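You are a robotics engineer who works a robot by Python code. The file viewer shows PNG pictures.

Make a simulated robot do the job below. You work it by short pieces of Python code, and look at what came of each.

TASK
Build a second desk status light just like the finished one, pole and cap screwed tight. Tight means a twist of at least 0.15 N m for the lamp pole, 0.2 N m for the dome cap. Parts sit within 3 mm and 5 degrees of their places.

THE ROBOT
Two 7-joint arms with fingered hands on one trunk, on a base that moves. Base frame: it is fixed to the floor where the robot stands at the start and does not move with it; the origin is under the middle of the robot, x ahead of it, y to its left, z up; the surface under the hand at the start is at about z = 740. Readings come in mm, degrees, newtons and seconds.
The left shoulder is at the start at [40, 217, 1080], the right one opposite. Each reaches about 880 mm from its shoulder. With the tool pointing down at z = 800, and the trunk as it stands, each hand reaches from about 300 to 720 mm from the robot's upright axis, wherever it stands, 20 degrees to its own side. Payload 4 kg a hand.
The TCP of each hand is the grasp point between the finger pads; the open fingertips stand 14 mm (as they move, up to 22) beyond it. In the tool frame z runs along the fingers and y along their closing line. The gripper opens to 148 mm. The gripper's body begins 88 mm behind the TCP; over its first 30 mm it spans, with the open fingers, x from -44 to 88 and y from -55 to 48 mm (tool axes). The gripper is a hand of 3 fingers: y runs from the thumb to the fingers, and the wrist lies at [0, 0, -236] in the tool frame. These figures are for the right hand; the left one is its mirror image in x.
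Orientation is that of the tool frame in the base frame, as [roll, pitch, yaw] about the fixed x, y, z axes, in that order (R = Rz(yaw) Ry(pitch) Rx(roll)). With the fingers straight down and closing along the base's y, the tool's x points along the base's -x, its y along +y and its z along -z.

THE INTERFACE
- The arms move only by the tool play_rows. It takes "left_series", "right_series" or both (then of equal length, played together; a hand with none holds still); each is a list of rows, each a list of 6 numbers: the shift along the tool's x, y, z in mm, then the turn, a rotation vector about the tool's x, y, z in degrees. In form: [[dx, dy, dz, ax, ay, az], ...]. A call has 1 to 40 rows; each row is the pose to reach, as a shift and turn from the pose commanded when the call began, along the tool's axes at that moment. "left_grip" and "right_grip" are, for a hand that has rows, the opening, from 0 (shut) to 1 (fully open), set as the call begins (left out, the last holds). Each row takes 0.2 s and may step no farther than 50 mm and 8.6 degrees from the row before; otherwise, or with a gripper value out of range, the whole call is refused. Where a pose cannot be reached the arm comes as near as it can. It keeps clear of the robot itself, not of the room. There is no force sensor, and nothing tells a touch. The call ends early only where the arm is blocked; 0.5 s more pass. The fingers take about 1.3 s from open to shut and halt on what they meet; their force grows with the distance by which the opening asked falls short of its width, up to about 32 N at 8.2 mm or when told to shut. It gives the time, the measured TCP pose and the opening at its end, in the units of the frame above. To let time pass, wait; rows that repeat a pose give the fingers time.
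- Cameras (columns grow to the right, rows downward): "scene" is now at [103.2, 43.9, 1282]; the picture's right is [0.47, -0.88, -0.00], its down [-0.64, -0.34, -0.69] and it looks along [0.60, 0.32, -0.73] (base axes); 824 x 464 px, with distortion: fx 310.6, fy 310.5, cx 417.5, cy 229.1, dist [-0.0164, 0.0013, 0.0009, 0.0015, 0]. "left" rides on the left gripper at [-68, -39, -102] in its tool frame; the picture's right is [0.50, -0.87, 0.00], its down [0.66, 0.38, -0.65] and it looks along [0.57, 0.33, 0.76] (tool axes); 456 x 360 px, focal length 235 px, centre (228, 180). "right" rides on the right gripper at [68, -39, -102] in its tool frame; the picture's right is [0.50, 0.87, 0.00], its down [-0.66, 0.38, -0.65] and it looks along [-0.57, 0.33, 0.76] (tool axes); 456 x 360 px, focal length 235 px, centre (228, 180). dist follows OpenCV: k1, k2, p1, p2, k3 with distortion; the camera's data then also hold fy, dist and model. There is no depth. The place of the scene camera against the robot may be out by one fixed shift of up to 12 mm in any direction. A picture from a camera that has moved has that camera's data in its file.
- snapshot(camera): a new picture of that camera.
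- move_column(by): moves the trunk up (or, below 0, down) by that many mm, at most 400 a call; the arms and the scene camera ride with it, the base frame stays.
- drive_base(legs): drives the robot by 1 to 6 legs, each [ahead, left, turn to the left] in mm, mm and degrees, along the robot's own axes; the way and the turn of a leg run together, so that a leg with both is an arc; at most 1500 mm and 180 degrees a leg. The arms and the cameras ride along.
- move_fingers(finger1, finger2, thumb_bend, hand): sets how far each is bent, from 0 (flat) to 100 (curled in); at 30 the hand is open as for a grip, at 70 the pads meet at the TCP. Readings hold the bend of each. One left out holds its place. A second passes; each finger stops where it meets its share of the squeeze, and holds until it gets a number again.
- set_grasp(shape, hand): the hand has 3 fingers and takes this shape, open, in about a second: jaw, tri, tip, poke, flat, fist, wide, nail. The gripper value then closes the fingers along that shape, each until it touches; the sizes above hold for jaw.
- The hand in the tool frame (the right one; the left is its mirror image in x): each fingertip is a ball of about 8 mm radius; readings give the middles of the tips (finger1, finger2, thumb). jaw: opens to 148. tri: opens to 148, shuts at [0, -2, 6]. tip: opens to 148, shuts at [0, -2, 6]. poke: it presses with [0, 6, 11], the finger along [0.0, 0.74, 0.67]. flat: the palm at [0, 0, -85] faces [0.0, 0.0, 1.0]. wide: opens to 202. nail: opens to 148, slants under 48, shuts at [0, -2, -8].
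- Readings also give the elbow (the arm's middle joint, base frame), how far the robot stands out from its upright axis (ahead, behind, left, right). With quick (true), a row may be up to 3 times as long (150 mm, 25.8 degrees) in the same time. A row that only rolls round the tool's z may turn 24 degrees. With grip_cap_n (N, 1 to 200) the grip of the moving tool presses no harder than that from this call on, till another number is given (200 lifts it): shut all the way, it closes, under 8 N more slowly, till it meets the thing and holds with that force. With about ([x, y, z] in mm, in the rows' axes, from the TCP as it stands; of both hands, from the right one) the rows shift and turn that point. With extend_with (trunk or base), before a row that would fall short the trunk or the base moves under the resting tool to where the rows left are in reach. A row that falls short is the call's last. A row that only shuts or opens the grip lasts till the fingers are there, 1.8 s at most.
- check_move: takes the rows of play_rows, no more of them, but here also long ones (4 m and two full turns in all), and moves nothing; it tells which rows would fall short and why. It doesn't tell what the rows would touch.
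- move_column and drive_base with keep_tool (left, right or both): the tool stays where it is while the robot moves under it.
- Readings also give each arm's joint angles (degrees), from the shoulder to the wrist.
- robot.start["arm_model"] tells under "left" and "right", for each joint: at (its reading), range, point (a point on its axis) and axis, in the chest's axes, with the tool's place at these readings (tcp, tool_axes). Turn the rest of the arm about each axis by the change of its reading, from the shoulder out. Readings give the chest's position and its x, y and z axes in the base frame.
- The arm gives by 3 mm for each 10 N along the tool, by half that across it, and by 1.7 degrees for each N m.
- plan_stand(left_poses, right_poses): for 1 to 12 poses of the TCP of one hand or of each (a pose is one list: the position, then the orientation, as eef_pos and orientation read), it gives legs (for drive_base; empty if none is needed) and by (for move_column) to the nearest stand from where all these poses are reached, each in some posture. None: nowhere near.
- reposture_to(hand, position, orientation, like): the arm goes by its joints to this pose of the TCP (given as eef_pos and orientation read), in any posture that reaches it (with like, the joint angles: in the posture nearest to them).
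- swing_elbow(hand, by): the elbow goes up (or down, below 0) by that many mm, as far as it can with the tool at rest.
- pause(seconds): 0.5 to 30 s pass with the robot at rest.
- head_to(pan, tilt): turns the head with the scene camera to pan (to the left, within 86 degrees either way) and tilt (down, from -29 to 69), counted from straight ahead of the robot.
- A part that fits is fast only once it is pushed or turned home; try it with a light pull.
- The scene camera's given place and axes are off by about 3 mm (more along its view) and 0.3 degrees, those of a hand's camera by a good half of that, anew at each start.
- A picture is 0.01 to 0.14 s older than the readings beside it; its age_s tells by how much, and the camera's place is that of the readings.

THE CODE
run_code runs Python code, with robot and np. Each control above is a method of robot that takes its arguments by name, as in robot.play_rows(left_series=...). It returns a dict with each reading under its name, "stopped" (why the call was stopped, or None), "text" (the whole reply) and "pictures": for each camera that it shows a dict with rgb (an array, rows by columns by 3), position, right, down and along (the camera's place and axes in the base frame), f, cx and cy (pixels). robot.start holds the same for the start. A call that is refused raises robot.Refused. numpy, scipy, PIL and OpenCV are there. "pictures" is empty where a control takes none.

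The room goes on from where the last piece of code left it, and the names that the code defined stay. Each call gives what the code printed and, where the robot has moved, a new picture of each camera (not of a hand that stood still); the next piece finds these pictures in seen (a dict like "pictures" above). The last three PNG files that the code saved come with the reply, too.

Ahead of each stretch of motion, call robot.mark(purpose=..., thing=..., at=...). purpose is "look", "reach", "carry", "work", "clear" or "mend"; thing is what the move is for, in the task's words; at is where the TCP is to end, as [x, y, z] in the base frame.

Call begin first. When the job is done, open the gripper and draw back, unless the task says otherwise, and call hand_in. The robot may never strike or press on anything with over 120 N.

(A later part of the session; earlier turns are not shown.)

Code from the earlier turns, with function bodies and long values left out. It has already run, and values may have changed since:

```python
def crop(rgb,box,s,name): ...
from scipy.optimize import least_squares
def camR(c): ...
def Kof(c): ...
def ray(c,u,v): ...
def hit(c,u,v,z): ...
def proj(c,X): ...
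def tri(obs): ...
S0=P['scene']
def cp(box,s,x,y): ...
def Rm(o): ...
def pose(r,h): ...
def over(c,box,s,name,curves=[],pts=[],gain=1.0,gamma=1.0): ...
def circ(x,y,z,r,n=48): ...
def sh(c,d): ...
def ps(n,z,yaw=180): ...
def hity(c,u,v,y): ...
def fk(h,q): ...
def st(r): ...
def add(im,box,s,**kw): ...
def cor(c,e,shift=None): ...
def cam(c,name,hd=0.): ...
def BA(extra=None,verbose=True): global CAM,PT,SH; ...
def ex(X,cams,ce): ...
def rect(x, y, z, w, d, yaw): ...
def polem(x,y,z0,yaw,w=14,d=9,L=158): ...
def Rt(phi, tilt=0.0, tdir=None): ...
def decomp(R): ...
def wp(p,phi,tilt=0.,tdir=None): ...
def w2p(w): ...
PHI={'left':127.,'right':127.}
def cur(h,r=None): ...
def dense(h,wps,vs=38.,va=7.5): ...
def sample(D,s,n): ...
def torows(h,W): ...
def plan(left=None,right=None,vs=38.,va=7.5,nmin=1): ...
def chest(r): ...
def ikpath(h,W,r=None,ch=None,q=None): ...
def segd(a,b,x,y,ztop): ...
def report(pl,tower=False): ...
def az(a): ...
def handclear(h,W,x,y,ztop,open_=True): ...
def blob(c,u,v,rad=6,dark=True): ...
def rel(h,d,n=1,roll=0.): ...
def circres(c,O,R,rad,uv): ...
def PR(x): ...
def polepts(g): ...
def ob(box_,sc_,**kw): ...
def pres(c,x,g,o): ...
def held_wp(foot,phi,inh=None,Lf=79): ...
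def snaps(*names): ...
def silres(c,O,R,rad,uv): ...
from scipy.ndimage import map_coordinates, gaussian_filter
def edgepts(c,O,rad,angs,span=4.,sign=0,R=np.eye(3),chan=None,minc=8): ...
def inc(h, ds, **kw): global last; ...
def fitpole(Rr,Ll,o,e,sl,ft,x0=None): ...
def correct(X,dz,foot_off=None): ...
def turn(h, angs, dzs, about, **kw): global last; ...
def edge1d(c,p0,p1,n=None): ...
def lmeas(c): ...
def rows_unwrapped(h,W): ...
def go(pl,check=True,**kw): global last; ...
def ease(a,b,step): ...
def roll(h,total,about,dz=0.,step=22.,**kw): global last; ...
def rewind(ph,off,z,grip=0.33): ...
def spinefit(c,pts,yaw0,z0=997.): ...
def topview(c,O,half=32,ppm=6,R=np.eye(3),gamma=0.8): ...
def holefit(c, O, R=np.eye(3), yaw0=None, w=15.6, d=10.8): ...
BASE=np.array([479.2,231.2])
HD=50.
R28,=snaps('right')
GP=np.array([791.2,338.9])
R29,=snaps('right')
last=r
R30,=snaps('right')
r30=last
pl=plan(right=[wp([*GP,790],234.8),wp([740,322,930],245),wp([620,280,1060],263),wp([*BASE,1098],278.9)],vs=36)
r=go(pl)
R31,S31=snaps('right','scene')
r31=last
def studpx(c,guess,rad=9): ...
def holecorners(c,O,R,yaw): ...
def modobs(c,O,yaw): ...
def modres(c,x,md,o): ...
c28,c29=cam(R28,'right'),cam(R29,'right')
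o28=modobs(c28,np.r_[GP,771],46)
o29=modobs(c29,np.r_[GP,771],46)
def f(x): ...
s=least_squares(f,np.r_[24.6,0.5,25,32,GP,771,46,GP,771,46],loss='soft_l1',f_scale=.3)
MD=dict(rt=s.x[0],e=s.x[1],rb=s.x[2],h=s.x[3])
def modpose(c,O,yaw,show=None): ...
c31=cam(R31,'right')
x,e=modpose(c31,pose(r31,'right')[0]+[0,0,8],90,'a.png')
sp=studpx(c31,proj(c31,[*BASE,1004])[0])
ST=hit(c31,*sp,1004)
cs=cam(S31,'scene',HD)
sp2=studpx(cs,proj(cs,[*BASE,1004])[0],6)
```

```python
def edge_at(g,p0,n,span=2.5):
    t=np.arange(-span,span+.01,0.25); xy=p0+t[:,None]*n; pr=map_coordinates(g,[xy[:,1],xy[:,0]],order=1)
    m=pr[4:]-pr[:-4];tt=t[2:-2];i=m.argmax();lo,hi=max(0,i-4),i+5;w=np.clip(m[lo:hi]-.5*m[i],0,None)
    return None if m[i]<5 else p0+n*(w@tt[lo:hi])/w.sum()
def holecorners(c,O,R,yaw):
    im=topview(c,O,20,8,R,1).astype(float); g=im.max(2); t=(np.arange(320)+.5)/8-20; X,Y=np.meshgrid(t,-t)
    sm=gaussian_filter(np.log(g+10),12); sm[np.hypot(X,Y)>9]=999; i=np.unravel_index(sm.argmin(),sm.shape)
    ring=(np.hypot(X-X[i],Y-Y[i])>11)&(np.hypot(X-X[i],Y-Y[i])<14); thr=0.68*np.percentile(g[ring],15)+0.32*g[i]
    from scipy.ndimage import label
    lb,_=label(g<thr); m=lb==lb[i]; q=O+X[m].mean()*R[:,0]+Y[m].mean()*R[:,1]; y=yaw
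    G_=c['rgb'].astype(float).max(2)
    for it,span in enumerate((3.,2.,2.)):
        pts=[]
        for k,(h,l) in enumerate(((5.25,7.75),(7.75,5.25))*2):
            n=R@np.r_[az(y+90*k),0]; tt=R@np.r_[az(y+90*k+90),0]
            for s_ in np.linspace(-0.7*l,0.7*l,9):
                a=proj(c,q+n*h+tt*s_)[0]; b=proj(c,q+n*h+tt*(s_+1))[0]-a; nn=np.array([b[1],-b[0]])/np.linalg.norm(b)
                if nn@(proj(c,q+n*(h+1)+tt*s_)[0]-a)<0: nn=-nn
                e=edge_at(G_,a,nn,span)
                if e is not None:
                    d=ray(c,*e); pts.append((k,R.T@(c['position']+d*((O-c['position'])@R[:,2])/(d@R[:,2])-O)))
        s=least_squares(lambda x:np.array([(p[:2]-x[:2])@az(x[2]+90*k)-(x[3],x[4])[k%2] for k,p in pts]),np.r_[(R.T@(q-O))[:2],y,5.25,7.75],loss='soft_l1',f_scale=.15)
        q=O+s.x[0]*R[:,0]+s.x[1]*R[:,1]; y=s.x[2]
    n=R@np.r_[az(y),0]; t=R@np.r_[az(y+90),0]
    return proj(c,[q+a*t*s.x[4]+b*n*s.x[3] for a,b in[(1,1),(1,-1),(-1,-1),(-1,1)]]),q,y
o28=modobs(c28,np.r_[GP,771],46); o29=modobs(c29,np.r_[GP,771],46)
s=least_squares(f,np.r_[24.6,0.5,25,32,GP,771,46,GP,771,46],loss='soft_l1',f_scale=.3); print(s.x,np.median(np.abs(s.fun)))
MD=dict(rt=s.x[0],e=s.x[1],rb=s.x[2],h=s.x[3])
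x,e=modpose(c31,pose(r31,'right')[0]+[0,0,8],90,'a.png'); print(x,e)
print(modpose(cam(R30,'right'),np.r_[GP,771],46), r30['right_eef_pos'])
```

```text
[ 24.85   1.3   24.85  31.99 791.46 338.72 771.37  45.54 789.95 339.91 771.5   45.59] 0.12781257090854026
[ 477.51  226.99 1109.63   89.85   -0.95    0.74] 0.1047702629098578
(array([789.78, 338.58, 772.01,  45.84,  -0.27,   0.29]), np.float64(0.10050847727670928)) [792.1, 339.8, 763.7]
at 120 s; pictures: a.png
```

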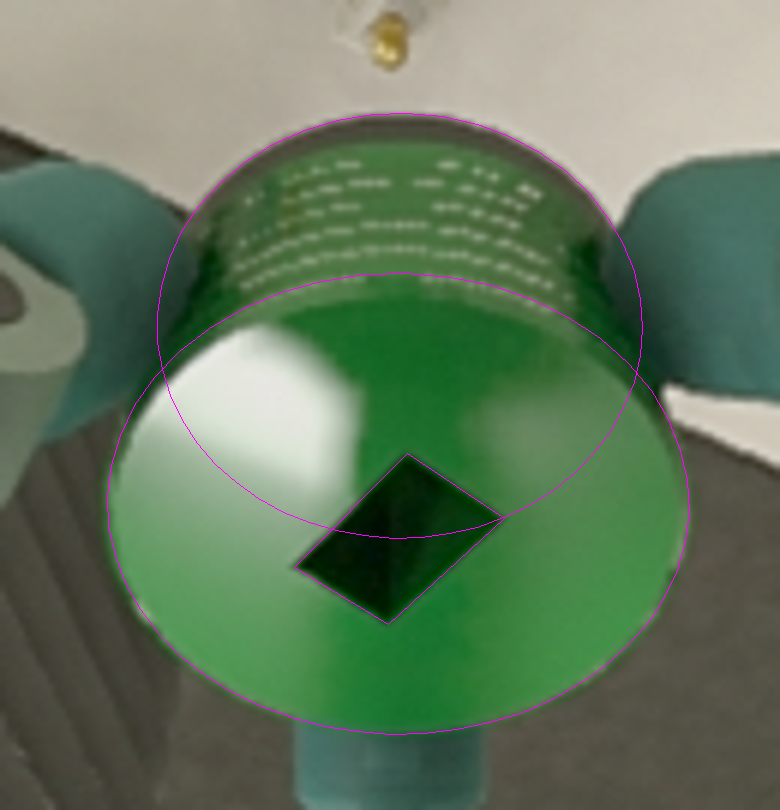

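```python
def modpose(c,O,yaw,show=None,zw=0.):
    o=modobs(c,O,yaw); s=least_squares(lambda x:np.r_[modres(c,x,MD,o),x[4:]*0.15,[(x[2]-O[2])*zw/8]*64],np.r_[o[3],o[4],0,0],loss='soft_l1',f_scale=.3)
    if show:
        O_,R_=PR(s.x); u=proj(c,O_)[0].astype(int); box=(u[0]-65,u[1]-100,u[0]+65,u[1]+45)
        cv=[O_+circ(0,0,-MD['e'],MD['rt'])@R_.T,O_+circ(0,0,-MD['h'],MD['rb'])@R_.T,O_+rect(0,0,0,15.5,10.5,0)@R_.T]
        over(c,box,6,show,curves=cv,gamma=0.7)
    return s.x
p31=pose(r31,'right')[0]
for dz in (8.,9.,10.):
    x=modpose(c31,p31+[0,0,dz],90,zw=5); O,R=PR(x); print(x,'bottom',O-32*R[:,2])
x=modpose(cam(R30,'right'),pose(r30,'right')[0]+[0,0,8],46,zw=5); print(x)
over(cs,(610,220,740,330),8,'b.png',curves=[circ(476.6,226.4,p31[2]+8,25),circ(476.6,226.4,p31[2]-24,25),rect(476.6,226.4,p31[2]+8,15.5,10.5,90),circ(479.5,230.2,1008.8,2)])
```

```text
[ 476.48  226.16 1107.93   89.94   -0.19   -0.03] bottom [ 476.5   226.05 1075.93]
[ 477.03  226.59 1108.84   89.84   -0.67    0.48] bottom [ 476.77  226.21 1076.84]
[ 477.49  226.98 1109.61   89.89   -0.97    0.74] bottom [ 477.08  226.44 1077.61]
[789.6  338.6  771.78  45.85  -0.25   0.22]
at 120 s; pictures: b.png
```

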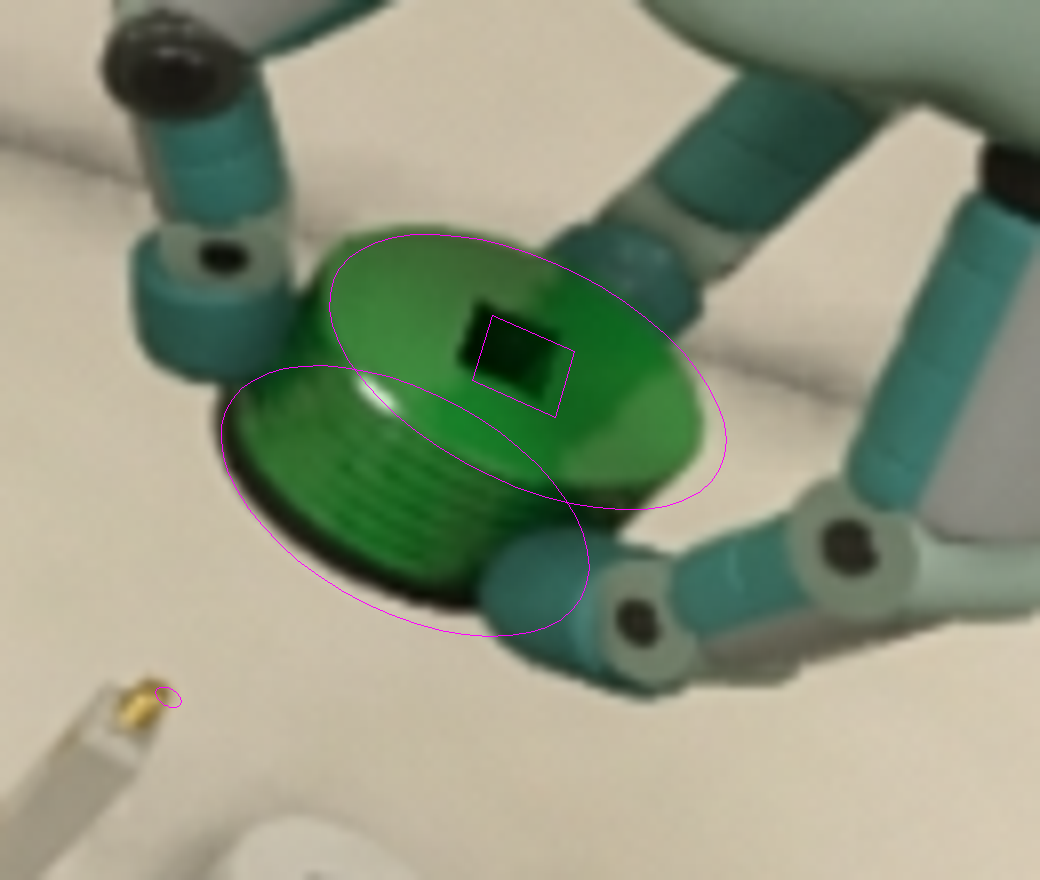

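```python
sx,sy=2.9,4.1
inc('right',[[sx*.4,sy*.4,-8],[sx*.85,sy*.85,-24],[sx,sy,-42],[sx,sy,-57],[sx,sy,-68],[sx,sy,-74],[sx,sy,-79],[sx,sy,-84],[sx,sy,-88]])
R32,S32=snaps('right','scene'); r32=last
over(R32,(150,0,310,220),5,'a.png',gamma=0.7)
over(S32,(520,260,700,420),6,'b.png',gamma=0.8)
```

```text
right at [ 480.3  233.7 1011.   278.9   -0.     0.1] w 45.6 q7 -27.7 [[25.5, 15.2, 5.2], [-26.7, 15.2, 4.8], [0.2, -28.7, 5.1]]
at 122 s; pictures: scene, right, a.png, b.png
```

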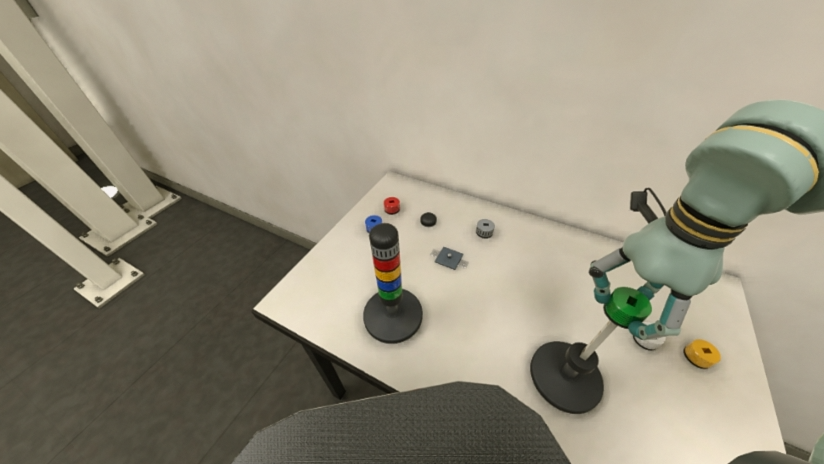

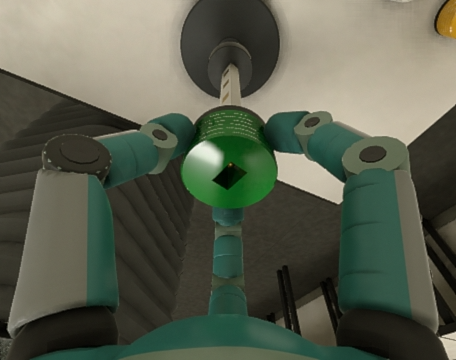

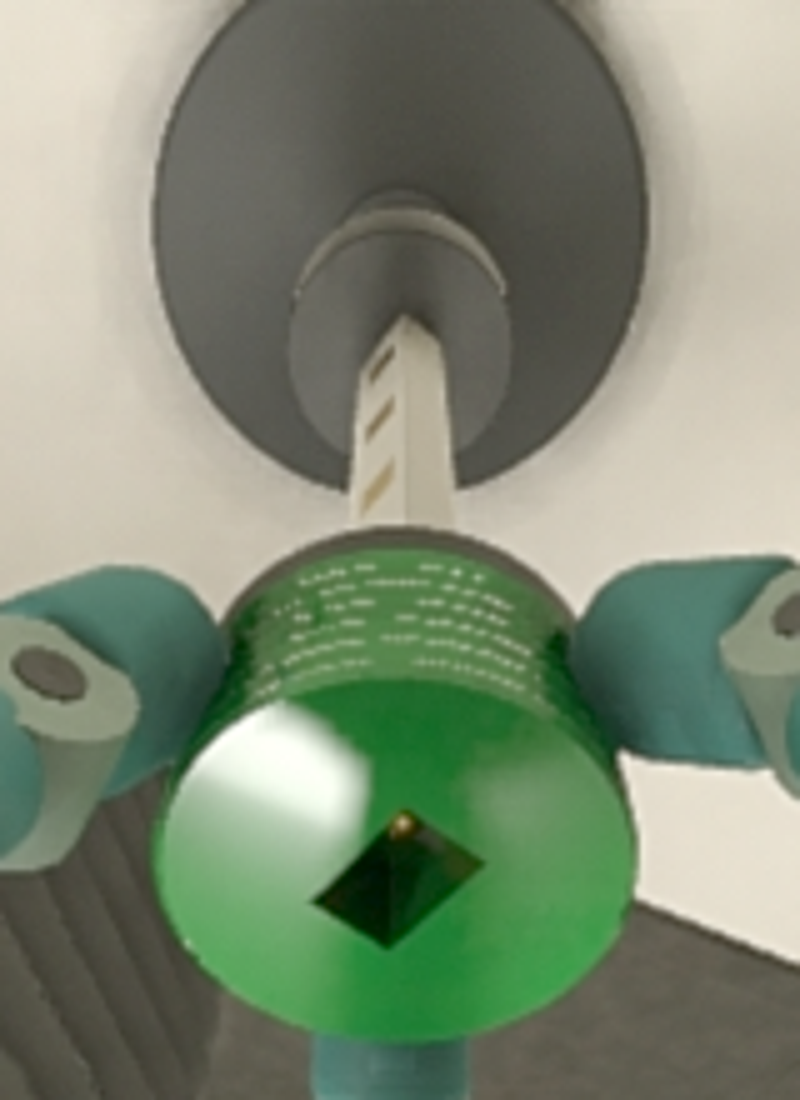

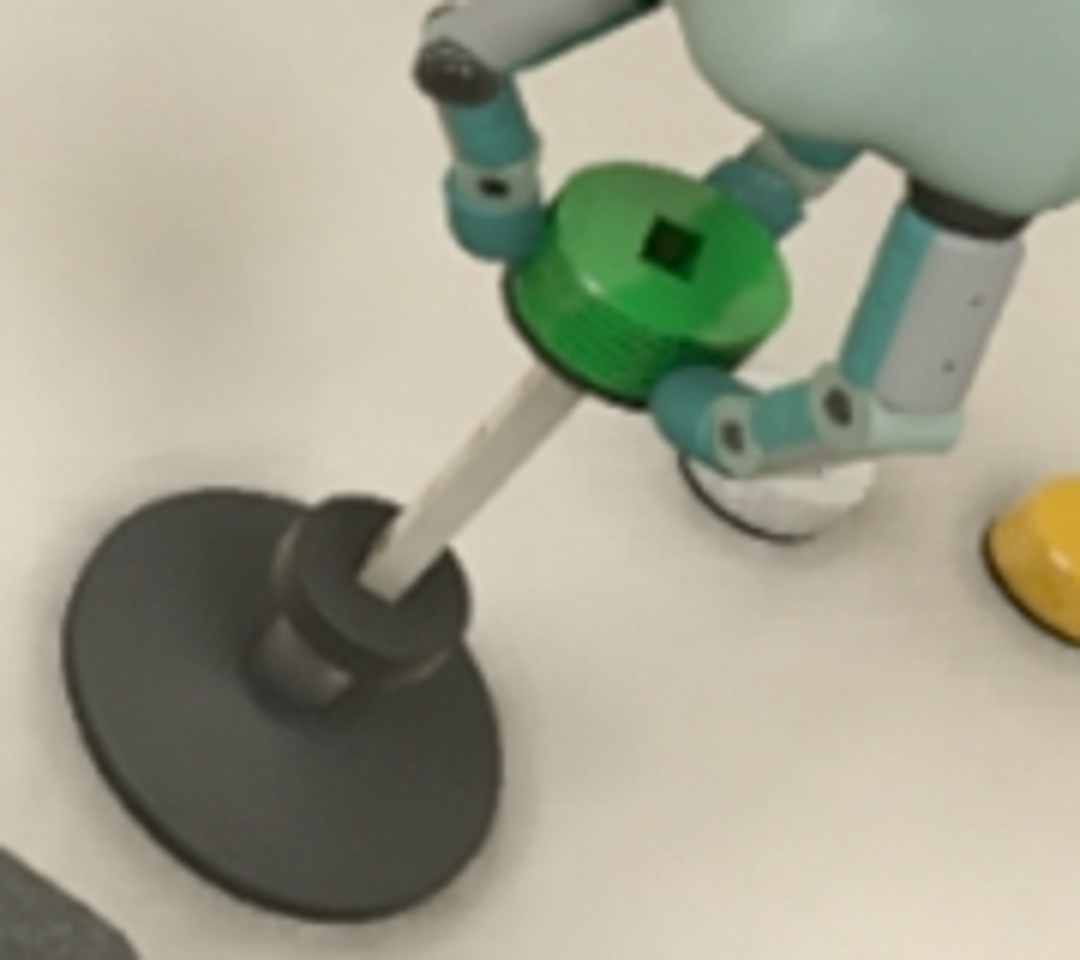

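```python
ds=[[0,0,-z] for z in (6,16,29,43,56,67,74,77)]
R_=pose(last,'right')[1]; print(robot.check_move(right_series=[[*map(float,R_.T@d),0,0,0] for d in ds])['text'])
inc('right',ds); print(last['right_joint angles'])
R33,=snaps('right')
robot.mark(purpose='clear',thing='green module',at=[*BASE,1050])
last=robot.play_rows(right_series=[[0,0,0,0,0,0]],right_grip=0.55)
R34,S34=snaps('right','scene')
over(R33,(150,0,310,330),3,'a.png',gamma=0.7)
over(S34,(520,260,700,420),6,'b.png',gamma=0.8)
```

```text
every row is in reach
right fingertips at the last pose, as now bent (base frame): [[509.0, 223.0, 928.0], [457.0, 215.0, 928.0], [477.0, 263.0, 928.0]]
right at [481.5 233.9 933.8 278.9   0.1   0.1] w 45.6 q7 -20.6 [[25.5, 15.2, 5.2], [-26.7, 15.2, 4.8], [0.4, -27.9, 5.8]] 
[109.4, 82.4, -113.1, 143.3, -123.9, 103.3, -20.6]
at 125 s; pictures: scene, right, a.png, b.png
```

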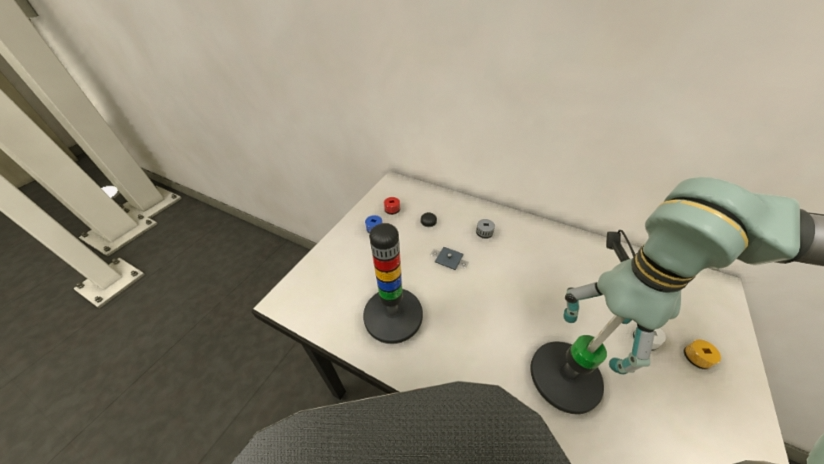

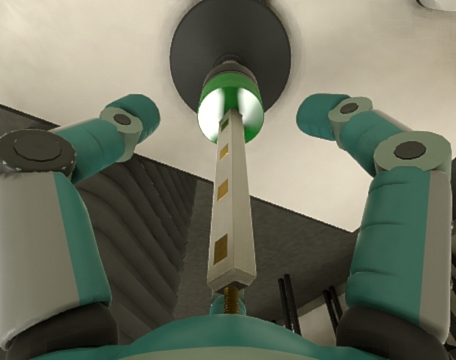

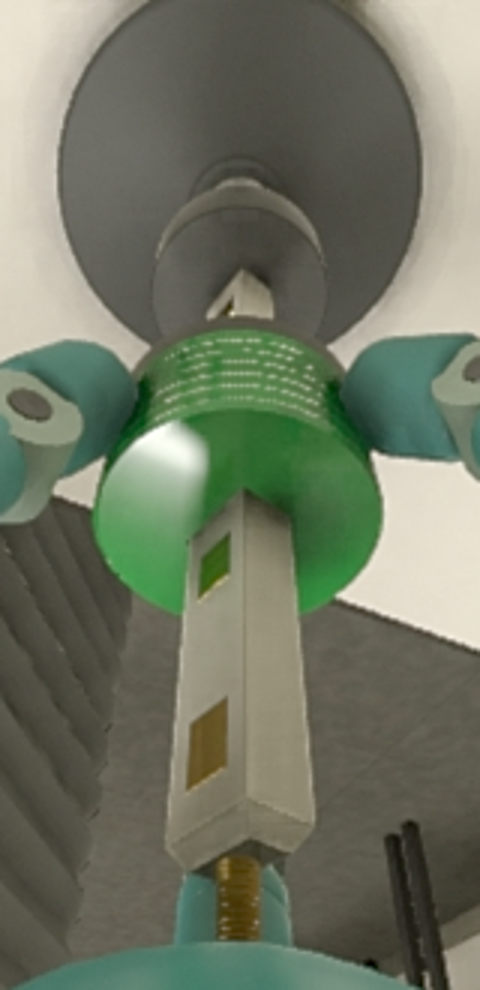

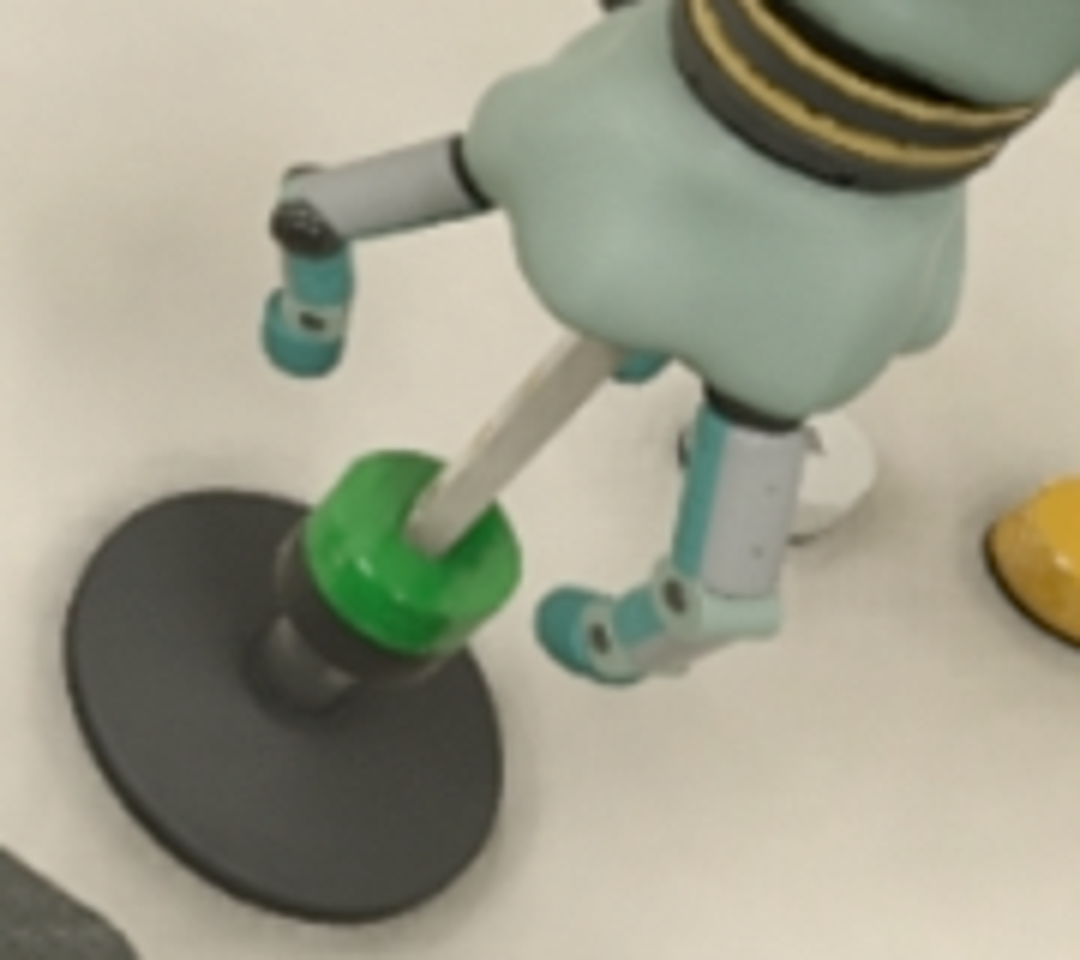

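```python
YP=np.array([695.,29.])
c0=cur('right')
robot.mark(purpose='reach',thing='yellow module',at=[*YP,763])
pl=plan(right=[c0+np.r_[0,0,85,0,0,0],wp([490,224,1048],278),wp([590,120,1020],262),wp([680,42,900],248),wp([*YP,840],245)])
report(pl); print(handclear('right',pl['right'][8:],*BASE,1009))
r=go(pl)
R35,=snaps('right'); c=cam(R35,'right')
x=modpose(c,np.r_[YP,771],40,'a.png',zw=2); print(x)
```

```text
right 15 q [ 131.  106. -136.   93. -132.  102.  -55.] elbow [ 469. -132. 1109.] err 0.02 to model (upper,fore,hand) [508. 416. 382.] to tower [266. 169.]
every row is in reach
right fingertips at the last pose, as now bent (base frame): [[723.0, -10.0, 834.0], [647.0, 26.0, 834.0], [715.0, 73.0, 834.0]]
127
right at [695.6  28.1 840.4 245.    0.1   0.3] err [ 0.6 -0.9  0.4 -0.   0.1  0.3] w 81.0 q [120.1, 104.0, -129.2, 92.8, -126.7, 96.7, -52.5] elbow [469.1, -134.1, 1125.1]
[696.75  28.2  770.74  38.53  -0.58   0.02]
at 129 s; pictures: scene, right, a.png
```

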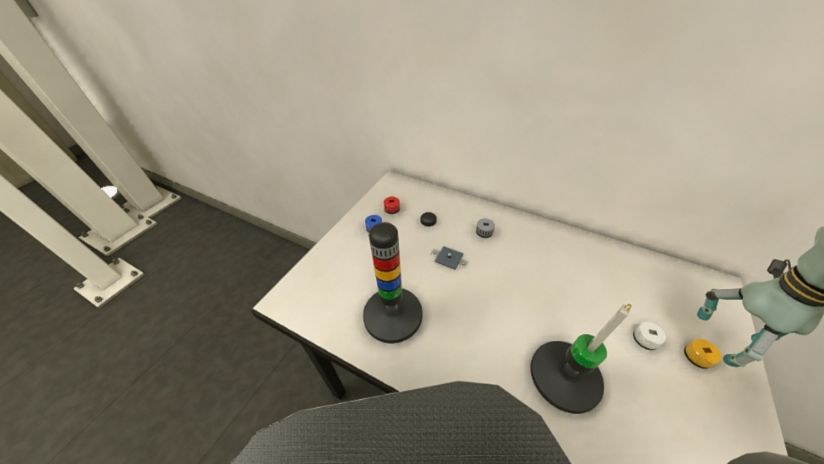

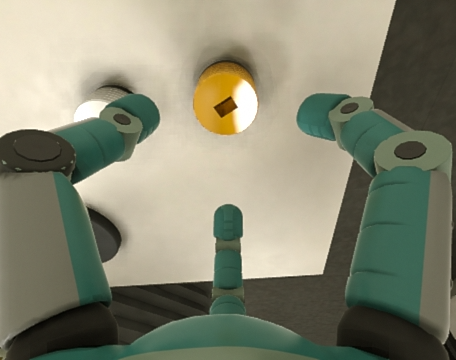

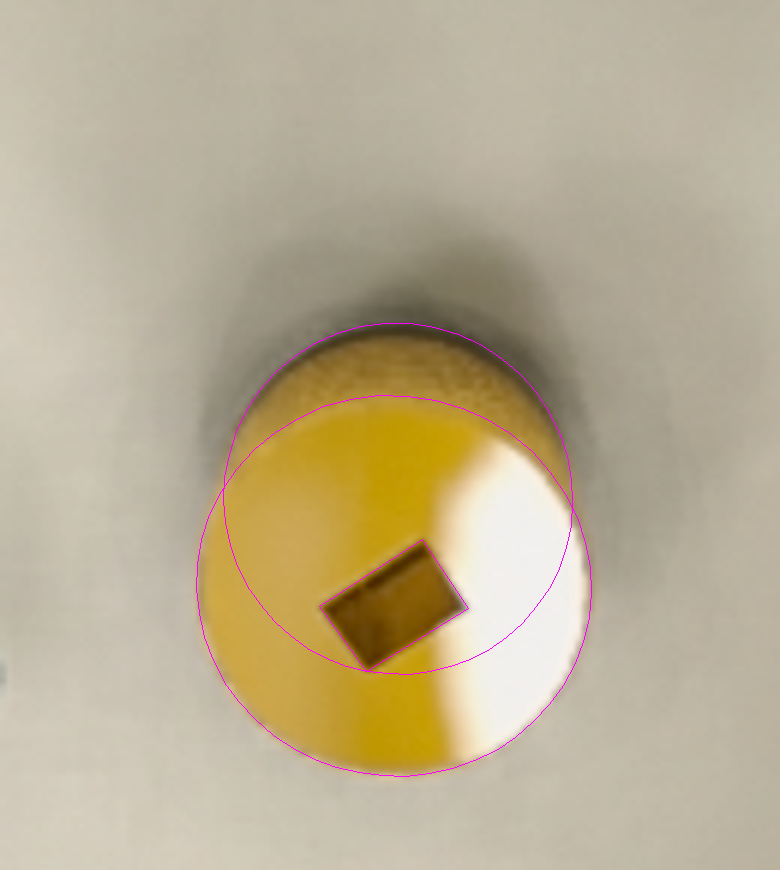

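```python
print([hit(cam(S0,'scene',0),u,v,0).round() for u,v in[(757,360),(610,305),(820,345)]], [hit(cam(S31,'scene',50),u,v,0).round() for u,v in[(100,300),(140,275),(110,250)]])
YP=np.array([697.8,28.3])
r=go(plan(right=[wp([*YP,800],245),wp([*YP,763],245)],vs=20))
r=robot.play_rows(right_series=[[0,0,0,0,0,0]],right_grip=0,grip_cap_n=16); last=r; print(r['right_grip_width'],r['right_fingertips'],r['time'])
R36,=snaps('right'); r36=last
x=modpose(cam(R36,'right'),pose(last,'right')[0]+[0,0,8],38,'a.png'); print(x, x[:3]-pose(last,'right')[0]); XY36=x
robot.mark(purpose='carry',thing='yellow module',at=[610,170,1095])
pl=plan(right=[wp([*YP,795],245),wp([670,70,960],255),wp([610,170,1095],270)]); report(pl); r=go(pl)
```

```text
[array([1164., -975.,    0.]), array([1156., -410.,    0.]), array([ 1367., -1232.,     0.])] [array([-284., 2143.,    0.]), array([ -88., 2158.,    0.]), array([-140., 2509.,    0.])]
right at [697.9  28.3 763.2 245.   -0.3  -0.1] err [ 0.1  0.   0.2 -0.  -0.3 -0.1] w 81.0 q [101.8, 94.4, -135.7, 86.5, -107.0, 65.8, -40.5] elbow [503.7, -102.3, 1155.4]
44.3 [[26.1, 14.8, 4.9], [-26.4, 16.3, 6.0], [-0.3, -28.3, 5.1]] 132.2
[696.31  27.12 772.21  39.48  -0.23  -0.02] [-1.59 -0.88  9.01]
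right 12 q [ 108.   86.  -79.  112. -147.  159.  -81.] elbow [ 536.  -65. 1199.] err 0.02 to model (upper,fore,hand) [509. 584. 500.] to tower [278. 295.]
every row is in reach
right fingertips at the last pose, as now bent (base frame): [[635.0, 155.0, 1090.0], [582.0, 154.0, 1088.0], [609.0, 198.0, 1090.0]]
right at [ 609.9  170.6 1094.6  270.2    0.2   -0.1] err [-0.1  0.6 -0.4  0.2  0.2 -0.1] w 44.1 q [94.9, 87.3, -64.6, 113.0, -147.9, 160.5, -82.1] elbow [530.8, -66.0, 1194.7]
at 136 s; pictures: scene, right, a.png
```

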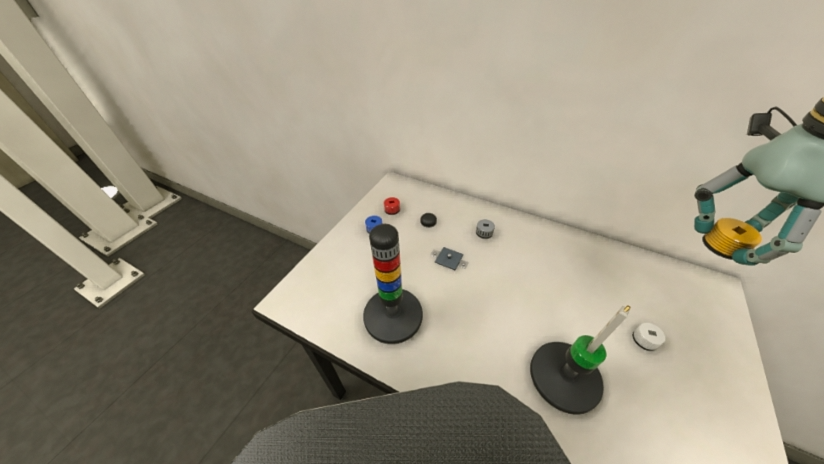

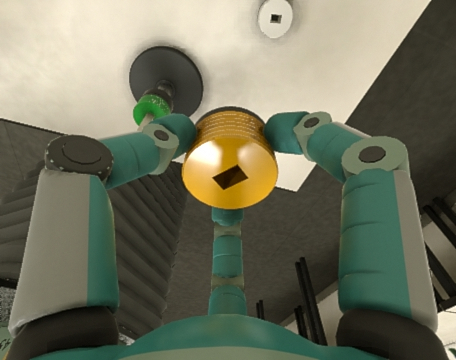

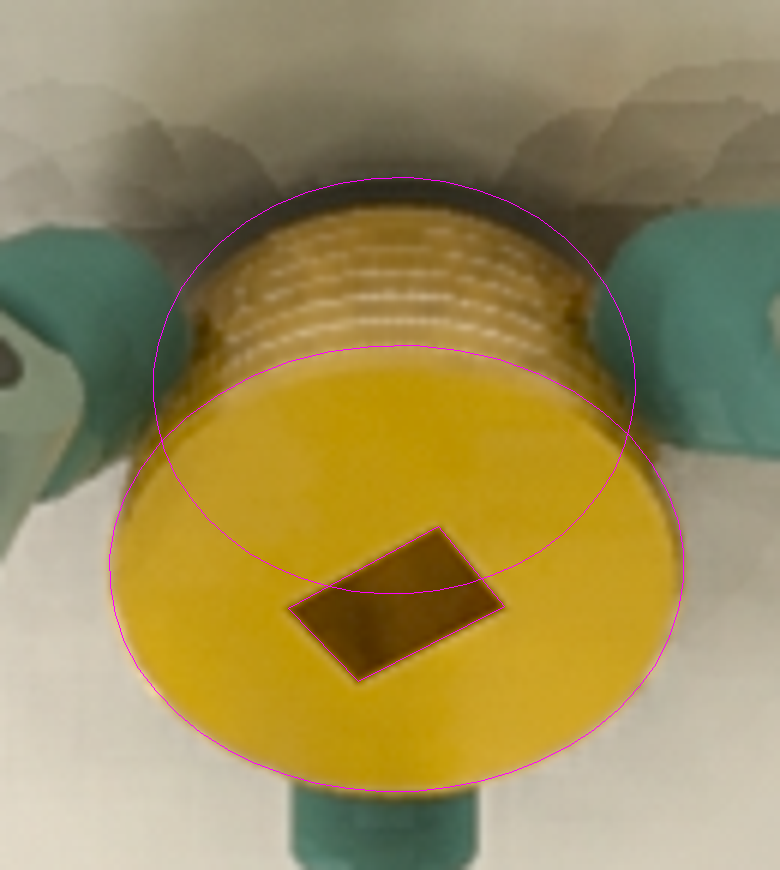

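```python
def arcleg(x,y,hd):
    x0,y0,h0=last['robot x, y, heading']; d=Rm([0,0,h0])[:2,:2].T@np.array([x-x0,y-y0]); th=np.radians(hd-h0)
    M_=np.array([[np.sin(th),-(1-np.cos(th))],[1-np.cos(th),np.sin(th)]])/th if abs(th)>1e-4 else np.eye(2)
    a=np.linalg.solve(M_,d); return [float(a[0]),float(a[1]),float(hd-h0)]
leg=arcleg(4.8,384.5,-28); print(leg)
robot.mark(purpose='reach',thing='blue module',at=[535,824.6,763])
r=robot.drive_base(legs=[leg]); st(r); dh=r['robot x, y, heading'][2]-50; PHI['left']+=dh; PHI['right']+=dh; HD=r['robot x, y, heading'][2]
r=robot.head_to(pan=28,tilt=45); last=r
print(cur('left'),cur('right'))
```

```text
[-2.5783661738857693, 155.09113667802546, -78.0]
stopped None; time 139.6; left_eef_pos [480.7, 586.0, 1112.3]; left_orientation [179.4, 0.0, 152.3]; left_grip_width 0.1; left_joint angles [121.7, 77.6, -91.2, 120.4, -127.5, 146.6, -102.3]; left_elbow [385.2, 825.7, 1235.9]; right_eef_pos [56.3, -195.7, 1094.0]; right_orientation [-179.6, -0.1, -77.5]; right_grip_width 44.1; right_joint angles [94.9, 87.3, -64.6, 113.0, -147.8, 160.4, -82.1]; right_elbow [-191.4, -167.5, 1196.9]; robot x, y, heading [2.9, 381.3, -27.4]; chest position [5.9, 379.9, 1179.3]; 
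[ 480.8   586.2  1112.2    62.3     0.53   -0.28] [  56.8  -195.8  1094.    192.4     0.04   -0.2 ]
at 141 s; pictures: scene, right, left
```

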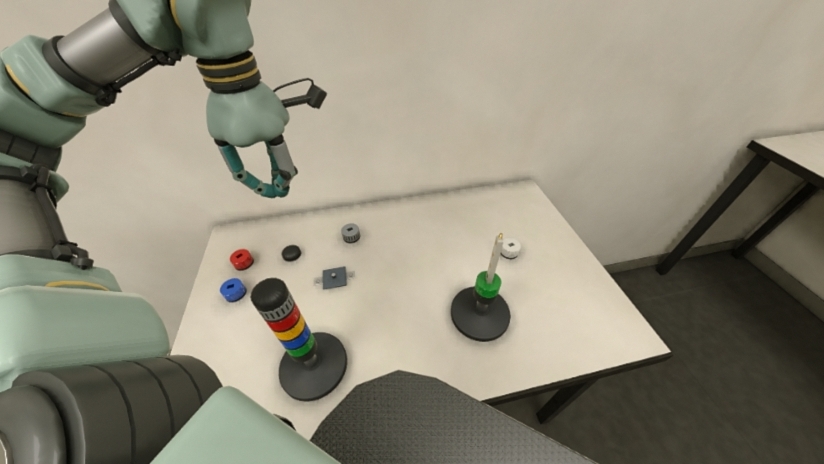

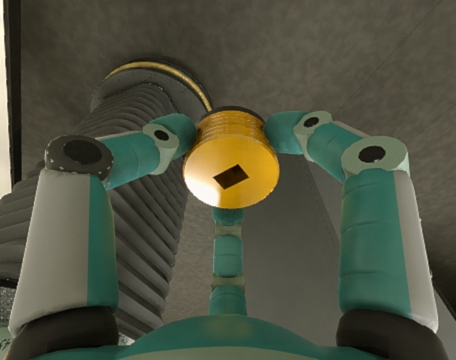

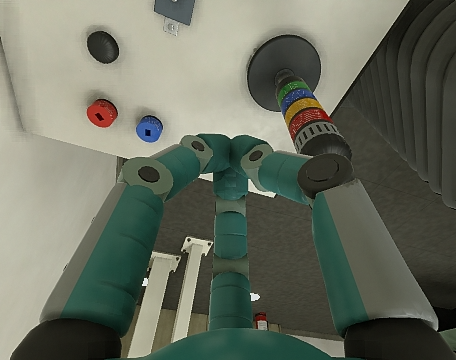

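```python
L37=seen['left']; S37=seen['scene']; c=cam(L37,'left')
for nm in('blue','red'): print(nm,holefit(c,np.r_[PT[nm][:2],771]))
print('cap',hit(c,103,47,755),hit(cam(S37,'scene',HD),291,252,755))
BP=np.array([535.,824.6])
for ph in (40,62,85):
    pl=plan(left=[wp([525,745,1020],(62+ph)/2),wp([535,815,900],ph),wp([*BP,840],ph),wp([*BP,763],ph),wp([*BP,800],ph),wp([560,700,1000],ph+15),wp([530,470,1090],ph+40),wp([*BASE,1098],ph+71)])
    o=ikpath('left',pl['left']); print(ph,[int(q[6]) for q,_,_ in o]); 
report(pl); print(handclear('left',pl['left'],360,596,1000))
```

```text
blue (array([534.37, 827.49, 771.  ]), np.float64(19.80415427981626), array([14.99, 10.47,  1.54]))
red (array([630.32, 845.2 , 771.  ]), np.float64(52.68240933133296), array([15.85, 10.29,  1.22]))
cap [657.91 718.18 755.  ] [653.09 714.35 755.  ]
40 [-106, -115, -125, -133, -140, -144, -148, -151, -153, -151, -148, -144, -138, -141, -143, -143, -141, -138, -134, -129, -122, -113, -105, -95, -86, -76, -67, -57, -48, -40, -32, -25, -19, -16, -15]
62 [-106, -113, -121, -127, -131, -133, -133, -133, -132, -129, -127, -123, -116, -119, -121, -121, -119, -116, -112, -107, -100, -91, -83, -73, -64, -54, -44, -35, -26, -18, -10, -3, 2, 5, 6]
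85 [-105, -111, -117, -121, -122, -121, -117, -113, -110, -107, -104, -101, -93, -96, -98, -98, -96, -93, -89, -84, -77, -68, -60, -50, -41, -31, -21, -12, -3, 4, 12, 19, 25, 28, 29]
left 35 q [ 105.   24.  -84.   92. -120.  126.   29.] elbow [ 488.  504. 1273.] err 0.07 to model (upper,fore,hand) [212. 267. 153.] to tower [373. 311.]
every row is in reach
left fingertips at the last pose, as now bent (base frame): [[480.0, 237.0, 1093.0], [476.0, 228.0, 1094.0], [485.0, 229.0, 1094.0]]
82
at 141 s; pictures: scene
```

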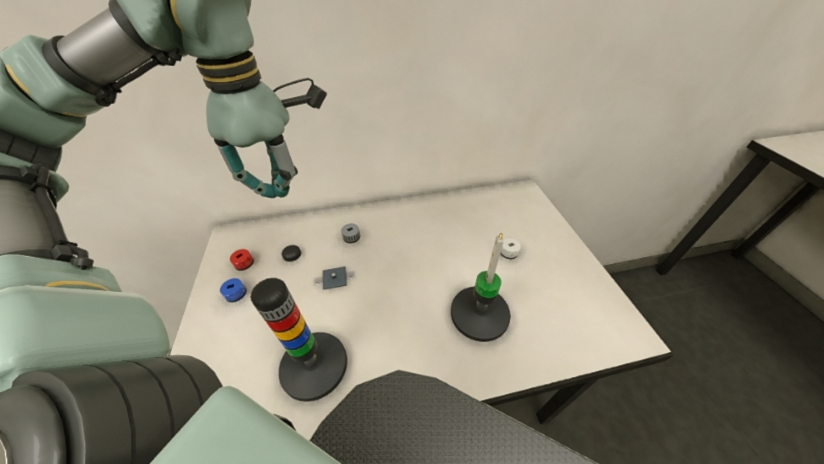

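```python
BP=np.array([534.7,826.])
pl=plan(left=[wp([525,745,1020],76),wp([534,816,900],90),wp([*BP,840],92)]); report(pl)
r=go(pl,left_grip=0.55)
L38,=snaps('left'); c=cam(L38,'left'); r38=last
x=modpose(c,np.r_[BP,771],19,'a.png',zw=2); print(x, modpose(c,np.r_[BP,771],19))
```

```text
left 13 q [ 129.  104. -137.   92. -129.   98.  -98.] elbow [ 266.  891. 1120.] err 0.01 to model (upper,fore,hand) [232. 275. 153.] to tower [496. 493.]
every row is in reach
left fingertips at the last pose, as now bent (base frame): [[540.0, 828.0, 834.0], [530.0, 828.0, 835.0], [535.0, 820.0, 835.0]]
left at [535.5 825.1 840.4  92.    0.1   0.1] err [ 0.8 -0.9  0.4 -0.   0.1  0.1] w 81.6 q [118.8, 102.6, -130.3, 93.3, -124.9, 93.7, -95.2] elbow [270.7, 896.0, 1136.7]
[533.02 826.47 771.27  18.88   0.05  -1.27] [533.74 826.09 772.65  18.74   0.43  -0.52]
at 145 s; pictures: scene, left, a.png
```

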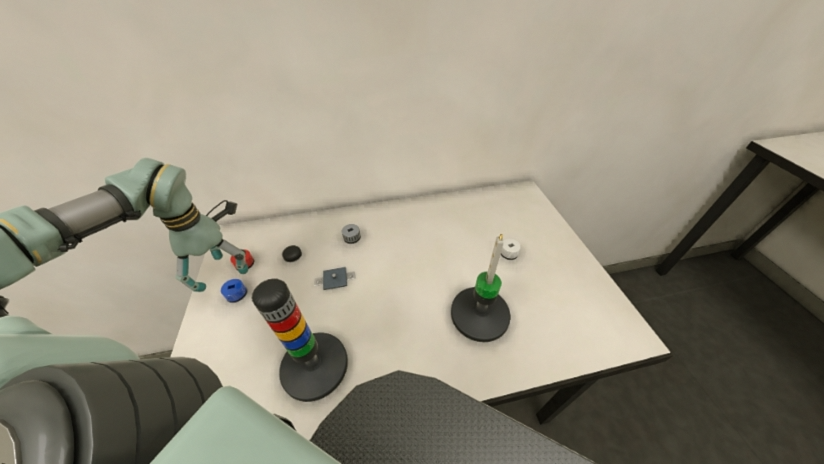

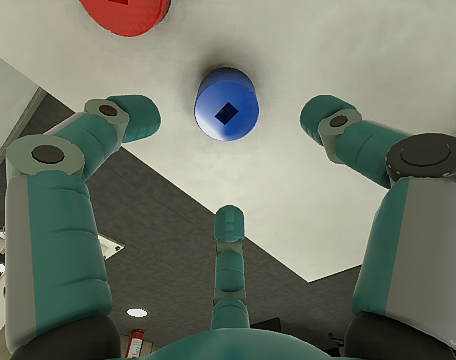

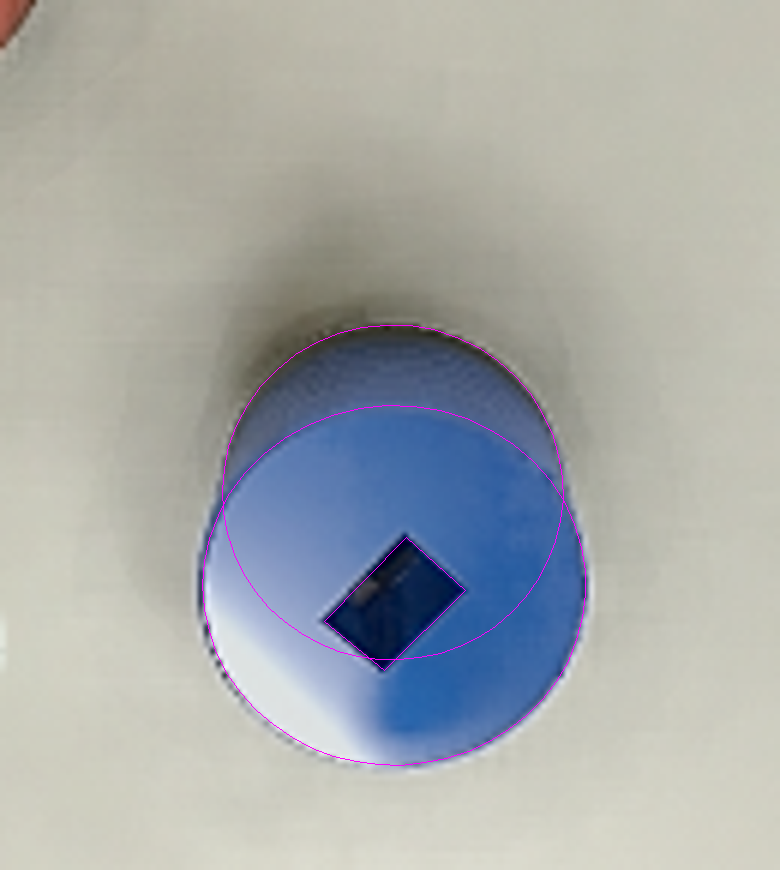

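```python
BP=np.array([534.3,826.0])
r=go(plan(left=[wp([*BP,800],92),wp([*BP,763],92)],vs=20))
L39,=snaps('left'); r39=last
print(modpose(cam(L39,'left'),np.r_[BP,771],19))
r=robot.play_rows(left_series=[[0,0,0,0,0,0]],left_grip=0,grip_cap_n=16); last=r; print(r['left_grip_width'],r['left_fingertips'],r['time'])
L40,=snaps('left'); r40=last
x=modpose(cam(L40,'left'),pose(last,'left')[0]+[0,0,8],19,'b.png'); print(x, x[:3]-pose(last,'left')[0]); XB=x
ph=cur('left')[3]+90-x[3]; dzB=x[2]-pose(last,'left')[0][2]
robot.mark(purpose='carry',thing='blue module',at=[*BASE,935])
pl=plan(left=[wp([*BP,795],92),wp([560,720,990],106),wp([540,480,1090],134),wp([*BASE,1098],ph)]); report(pl); print(handclear('left',pl['left'],360,596,1000))
r=go(pl); print(r['left_fingertips'])
L41,S41=snaps('left','scene'); r41=last; c=cam(L41,'left'); p=pose(last,'left')[0]
for zw in(0,5):
    x=modpose(c,p+[0,0,dzB],90,'a.png',zw=zw); O,R=PR(x); print(x,'bottom',O-32*R[:,2])
sp=studpx(c,proj(c,[*BASE,1004])[0]); print(sp,hit(c,*sp,1004))
over(c,(200,55,260,115),14,'c.png',gamma=0.8,curves=polem(*hit(c,*sp,1004)[:2],838.5,90,14.6,9.7,157.6)[1:2],pts=[hit(c,*sp,1004)])
```

```text
left at [534.6 827.3 762.   92.    0.1   0.1] err [ 0.3  1.3 -1.  -0.   0.1  0.1] w 81.6 q [103.1, 93.9, -138.0, 86.9, -106.4, 64.5, -85.0] elbow [309.0, 878.6, 1157.6]
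[534.27 827.35 772.92  18.96   0.42   0.54]
44.4 [[-26.6, 15.5, 6.5], [26.0, 14.9, 6.0], [1.4, -29.1, 6.6]] 148.1
[534.29 827.12 773.55  19.72   0.27   0.53] [-0.31 -0.08 11.75]
left 23 q [ 101.   23.  -78.   92. -128.  134.   32.] elbow [ 491.  499. 1254.] err 0.01 to model (upper,fore,hand) [203. 269. 198.] to tower [359. 306.]
every row is in reach
left fingertips at the last pose, as now bent (base frame): [[471.0, 262.0, 1095.0], [455.0, 212.0, 1095.0], [505.0, 223.0, 1096.0]]
85
left at [ 475.5  232.  1099.6  162.5   -0.    -0.4] err [-3.7  0.8  1.6  0.2 -0.  -0.4] w 44.4 q [100.3, 23.2, -76.3, 94.1, -130.2, 135.5, 32.8] elbow [494.8, 502.7, 1253.5]
[[-26.6, 15.5, 6.5], [26.0, 14.9, 6.0], [1.4, -29.1, 6.6]]
[ 477.22  231.54 1113.1    90.25   -0.6     0.56] bottom [ 476.9  231.2 1081.1]
[ 476.38  230.71 1111.64   90.41   -0.05   -0.16] bottom [ 476.47  230.68 1079.64]
[230.33  94.36] [ 479.8   230.58 1004.  ]
at 154 s; pictures: scene, left, b.png, a.png, c.png
```

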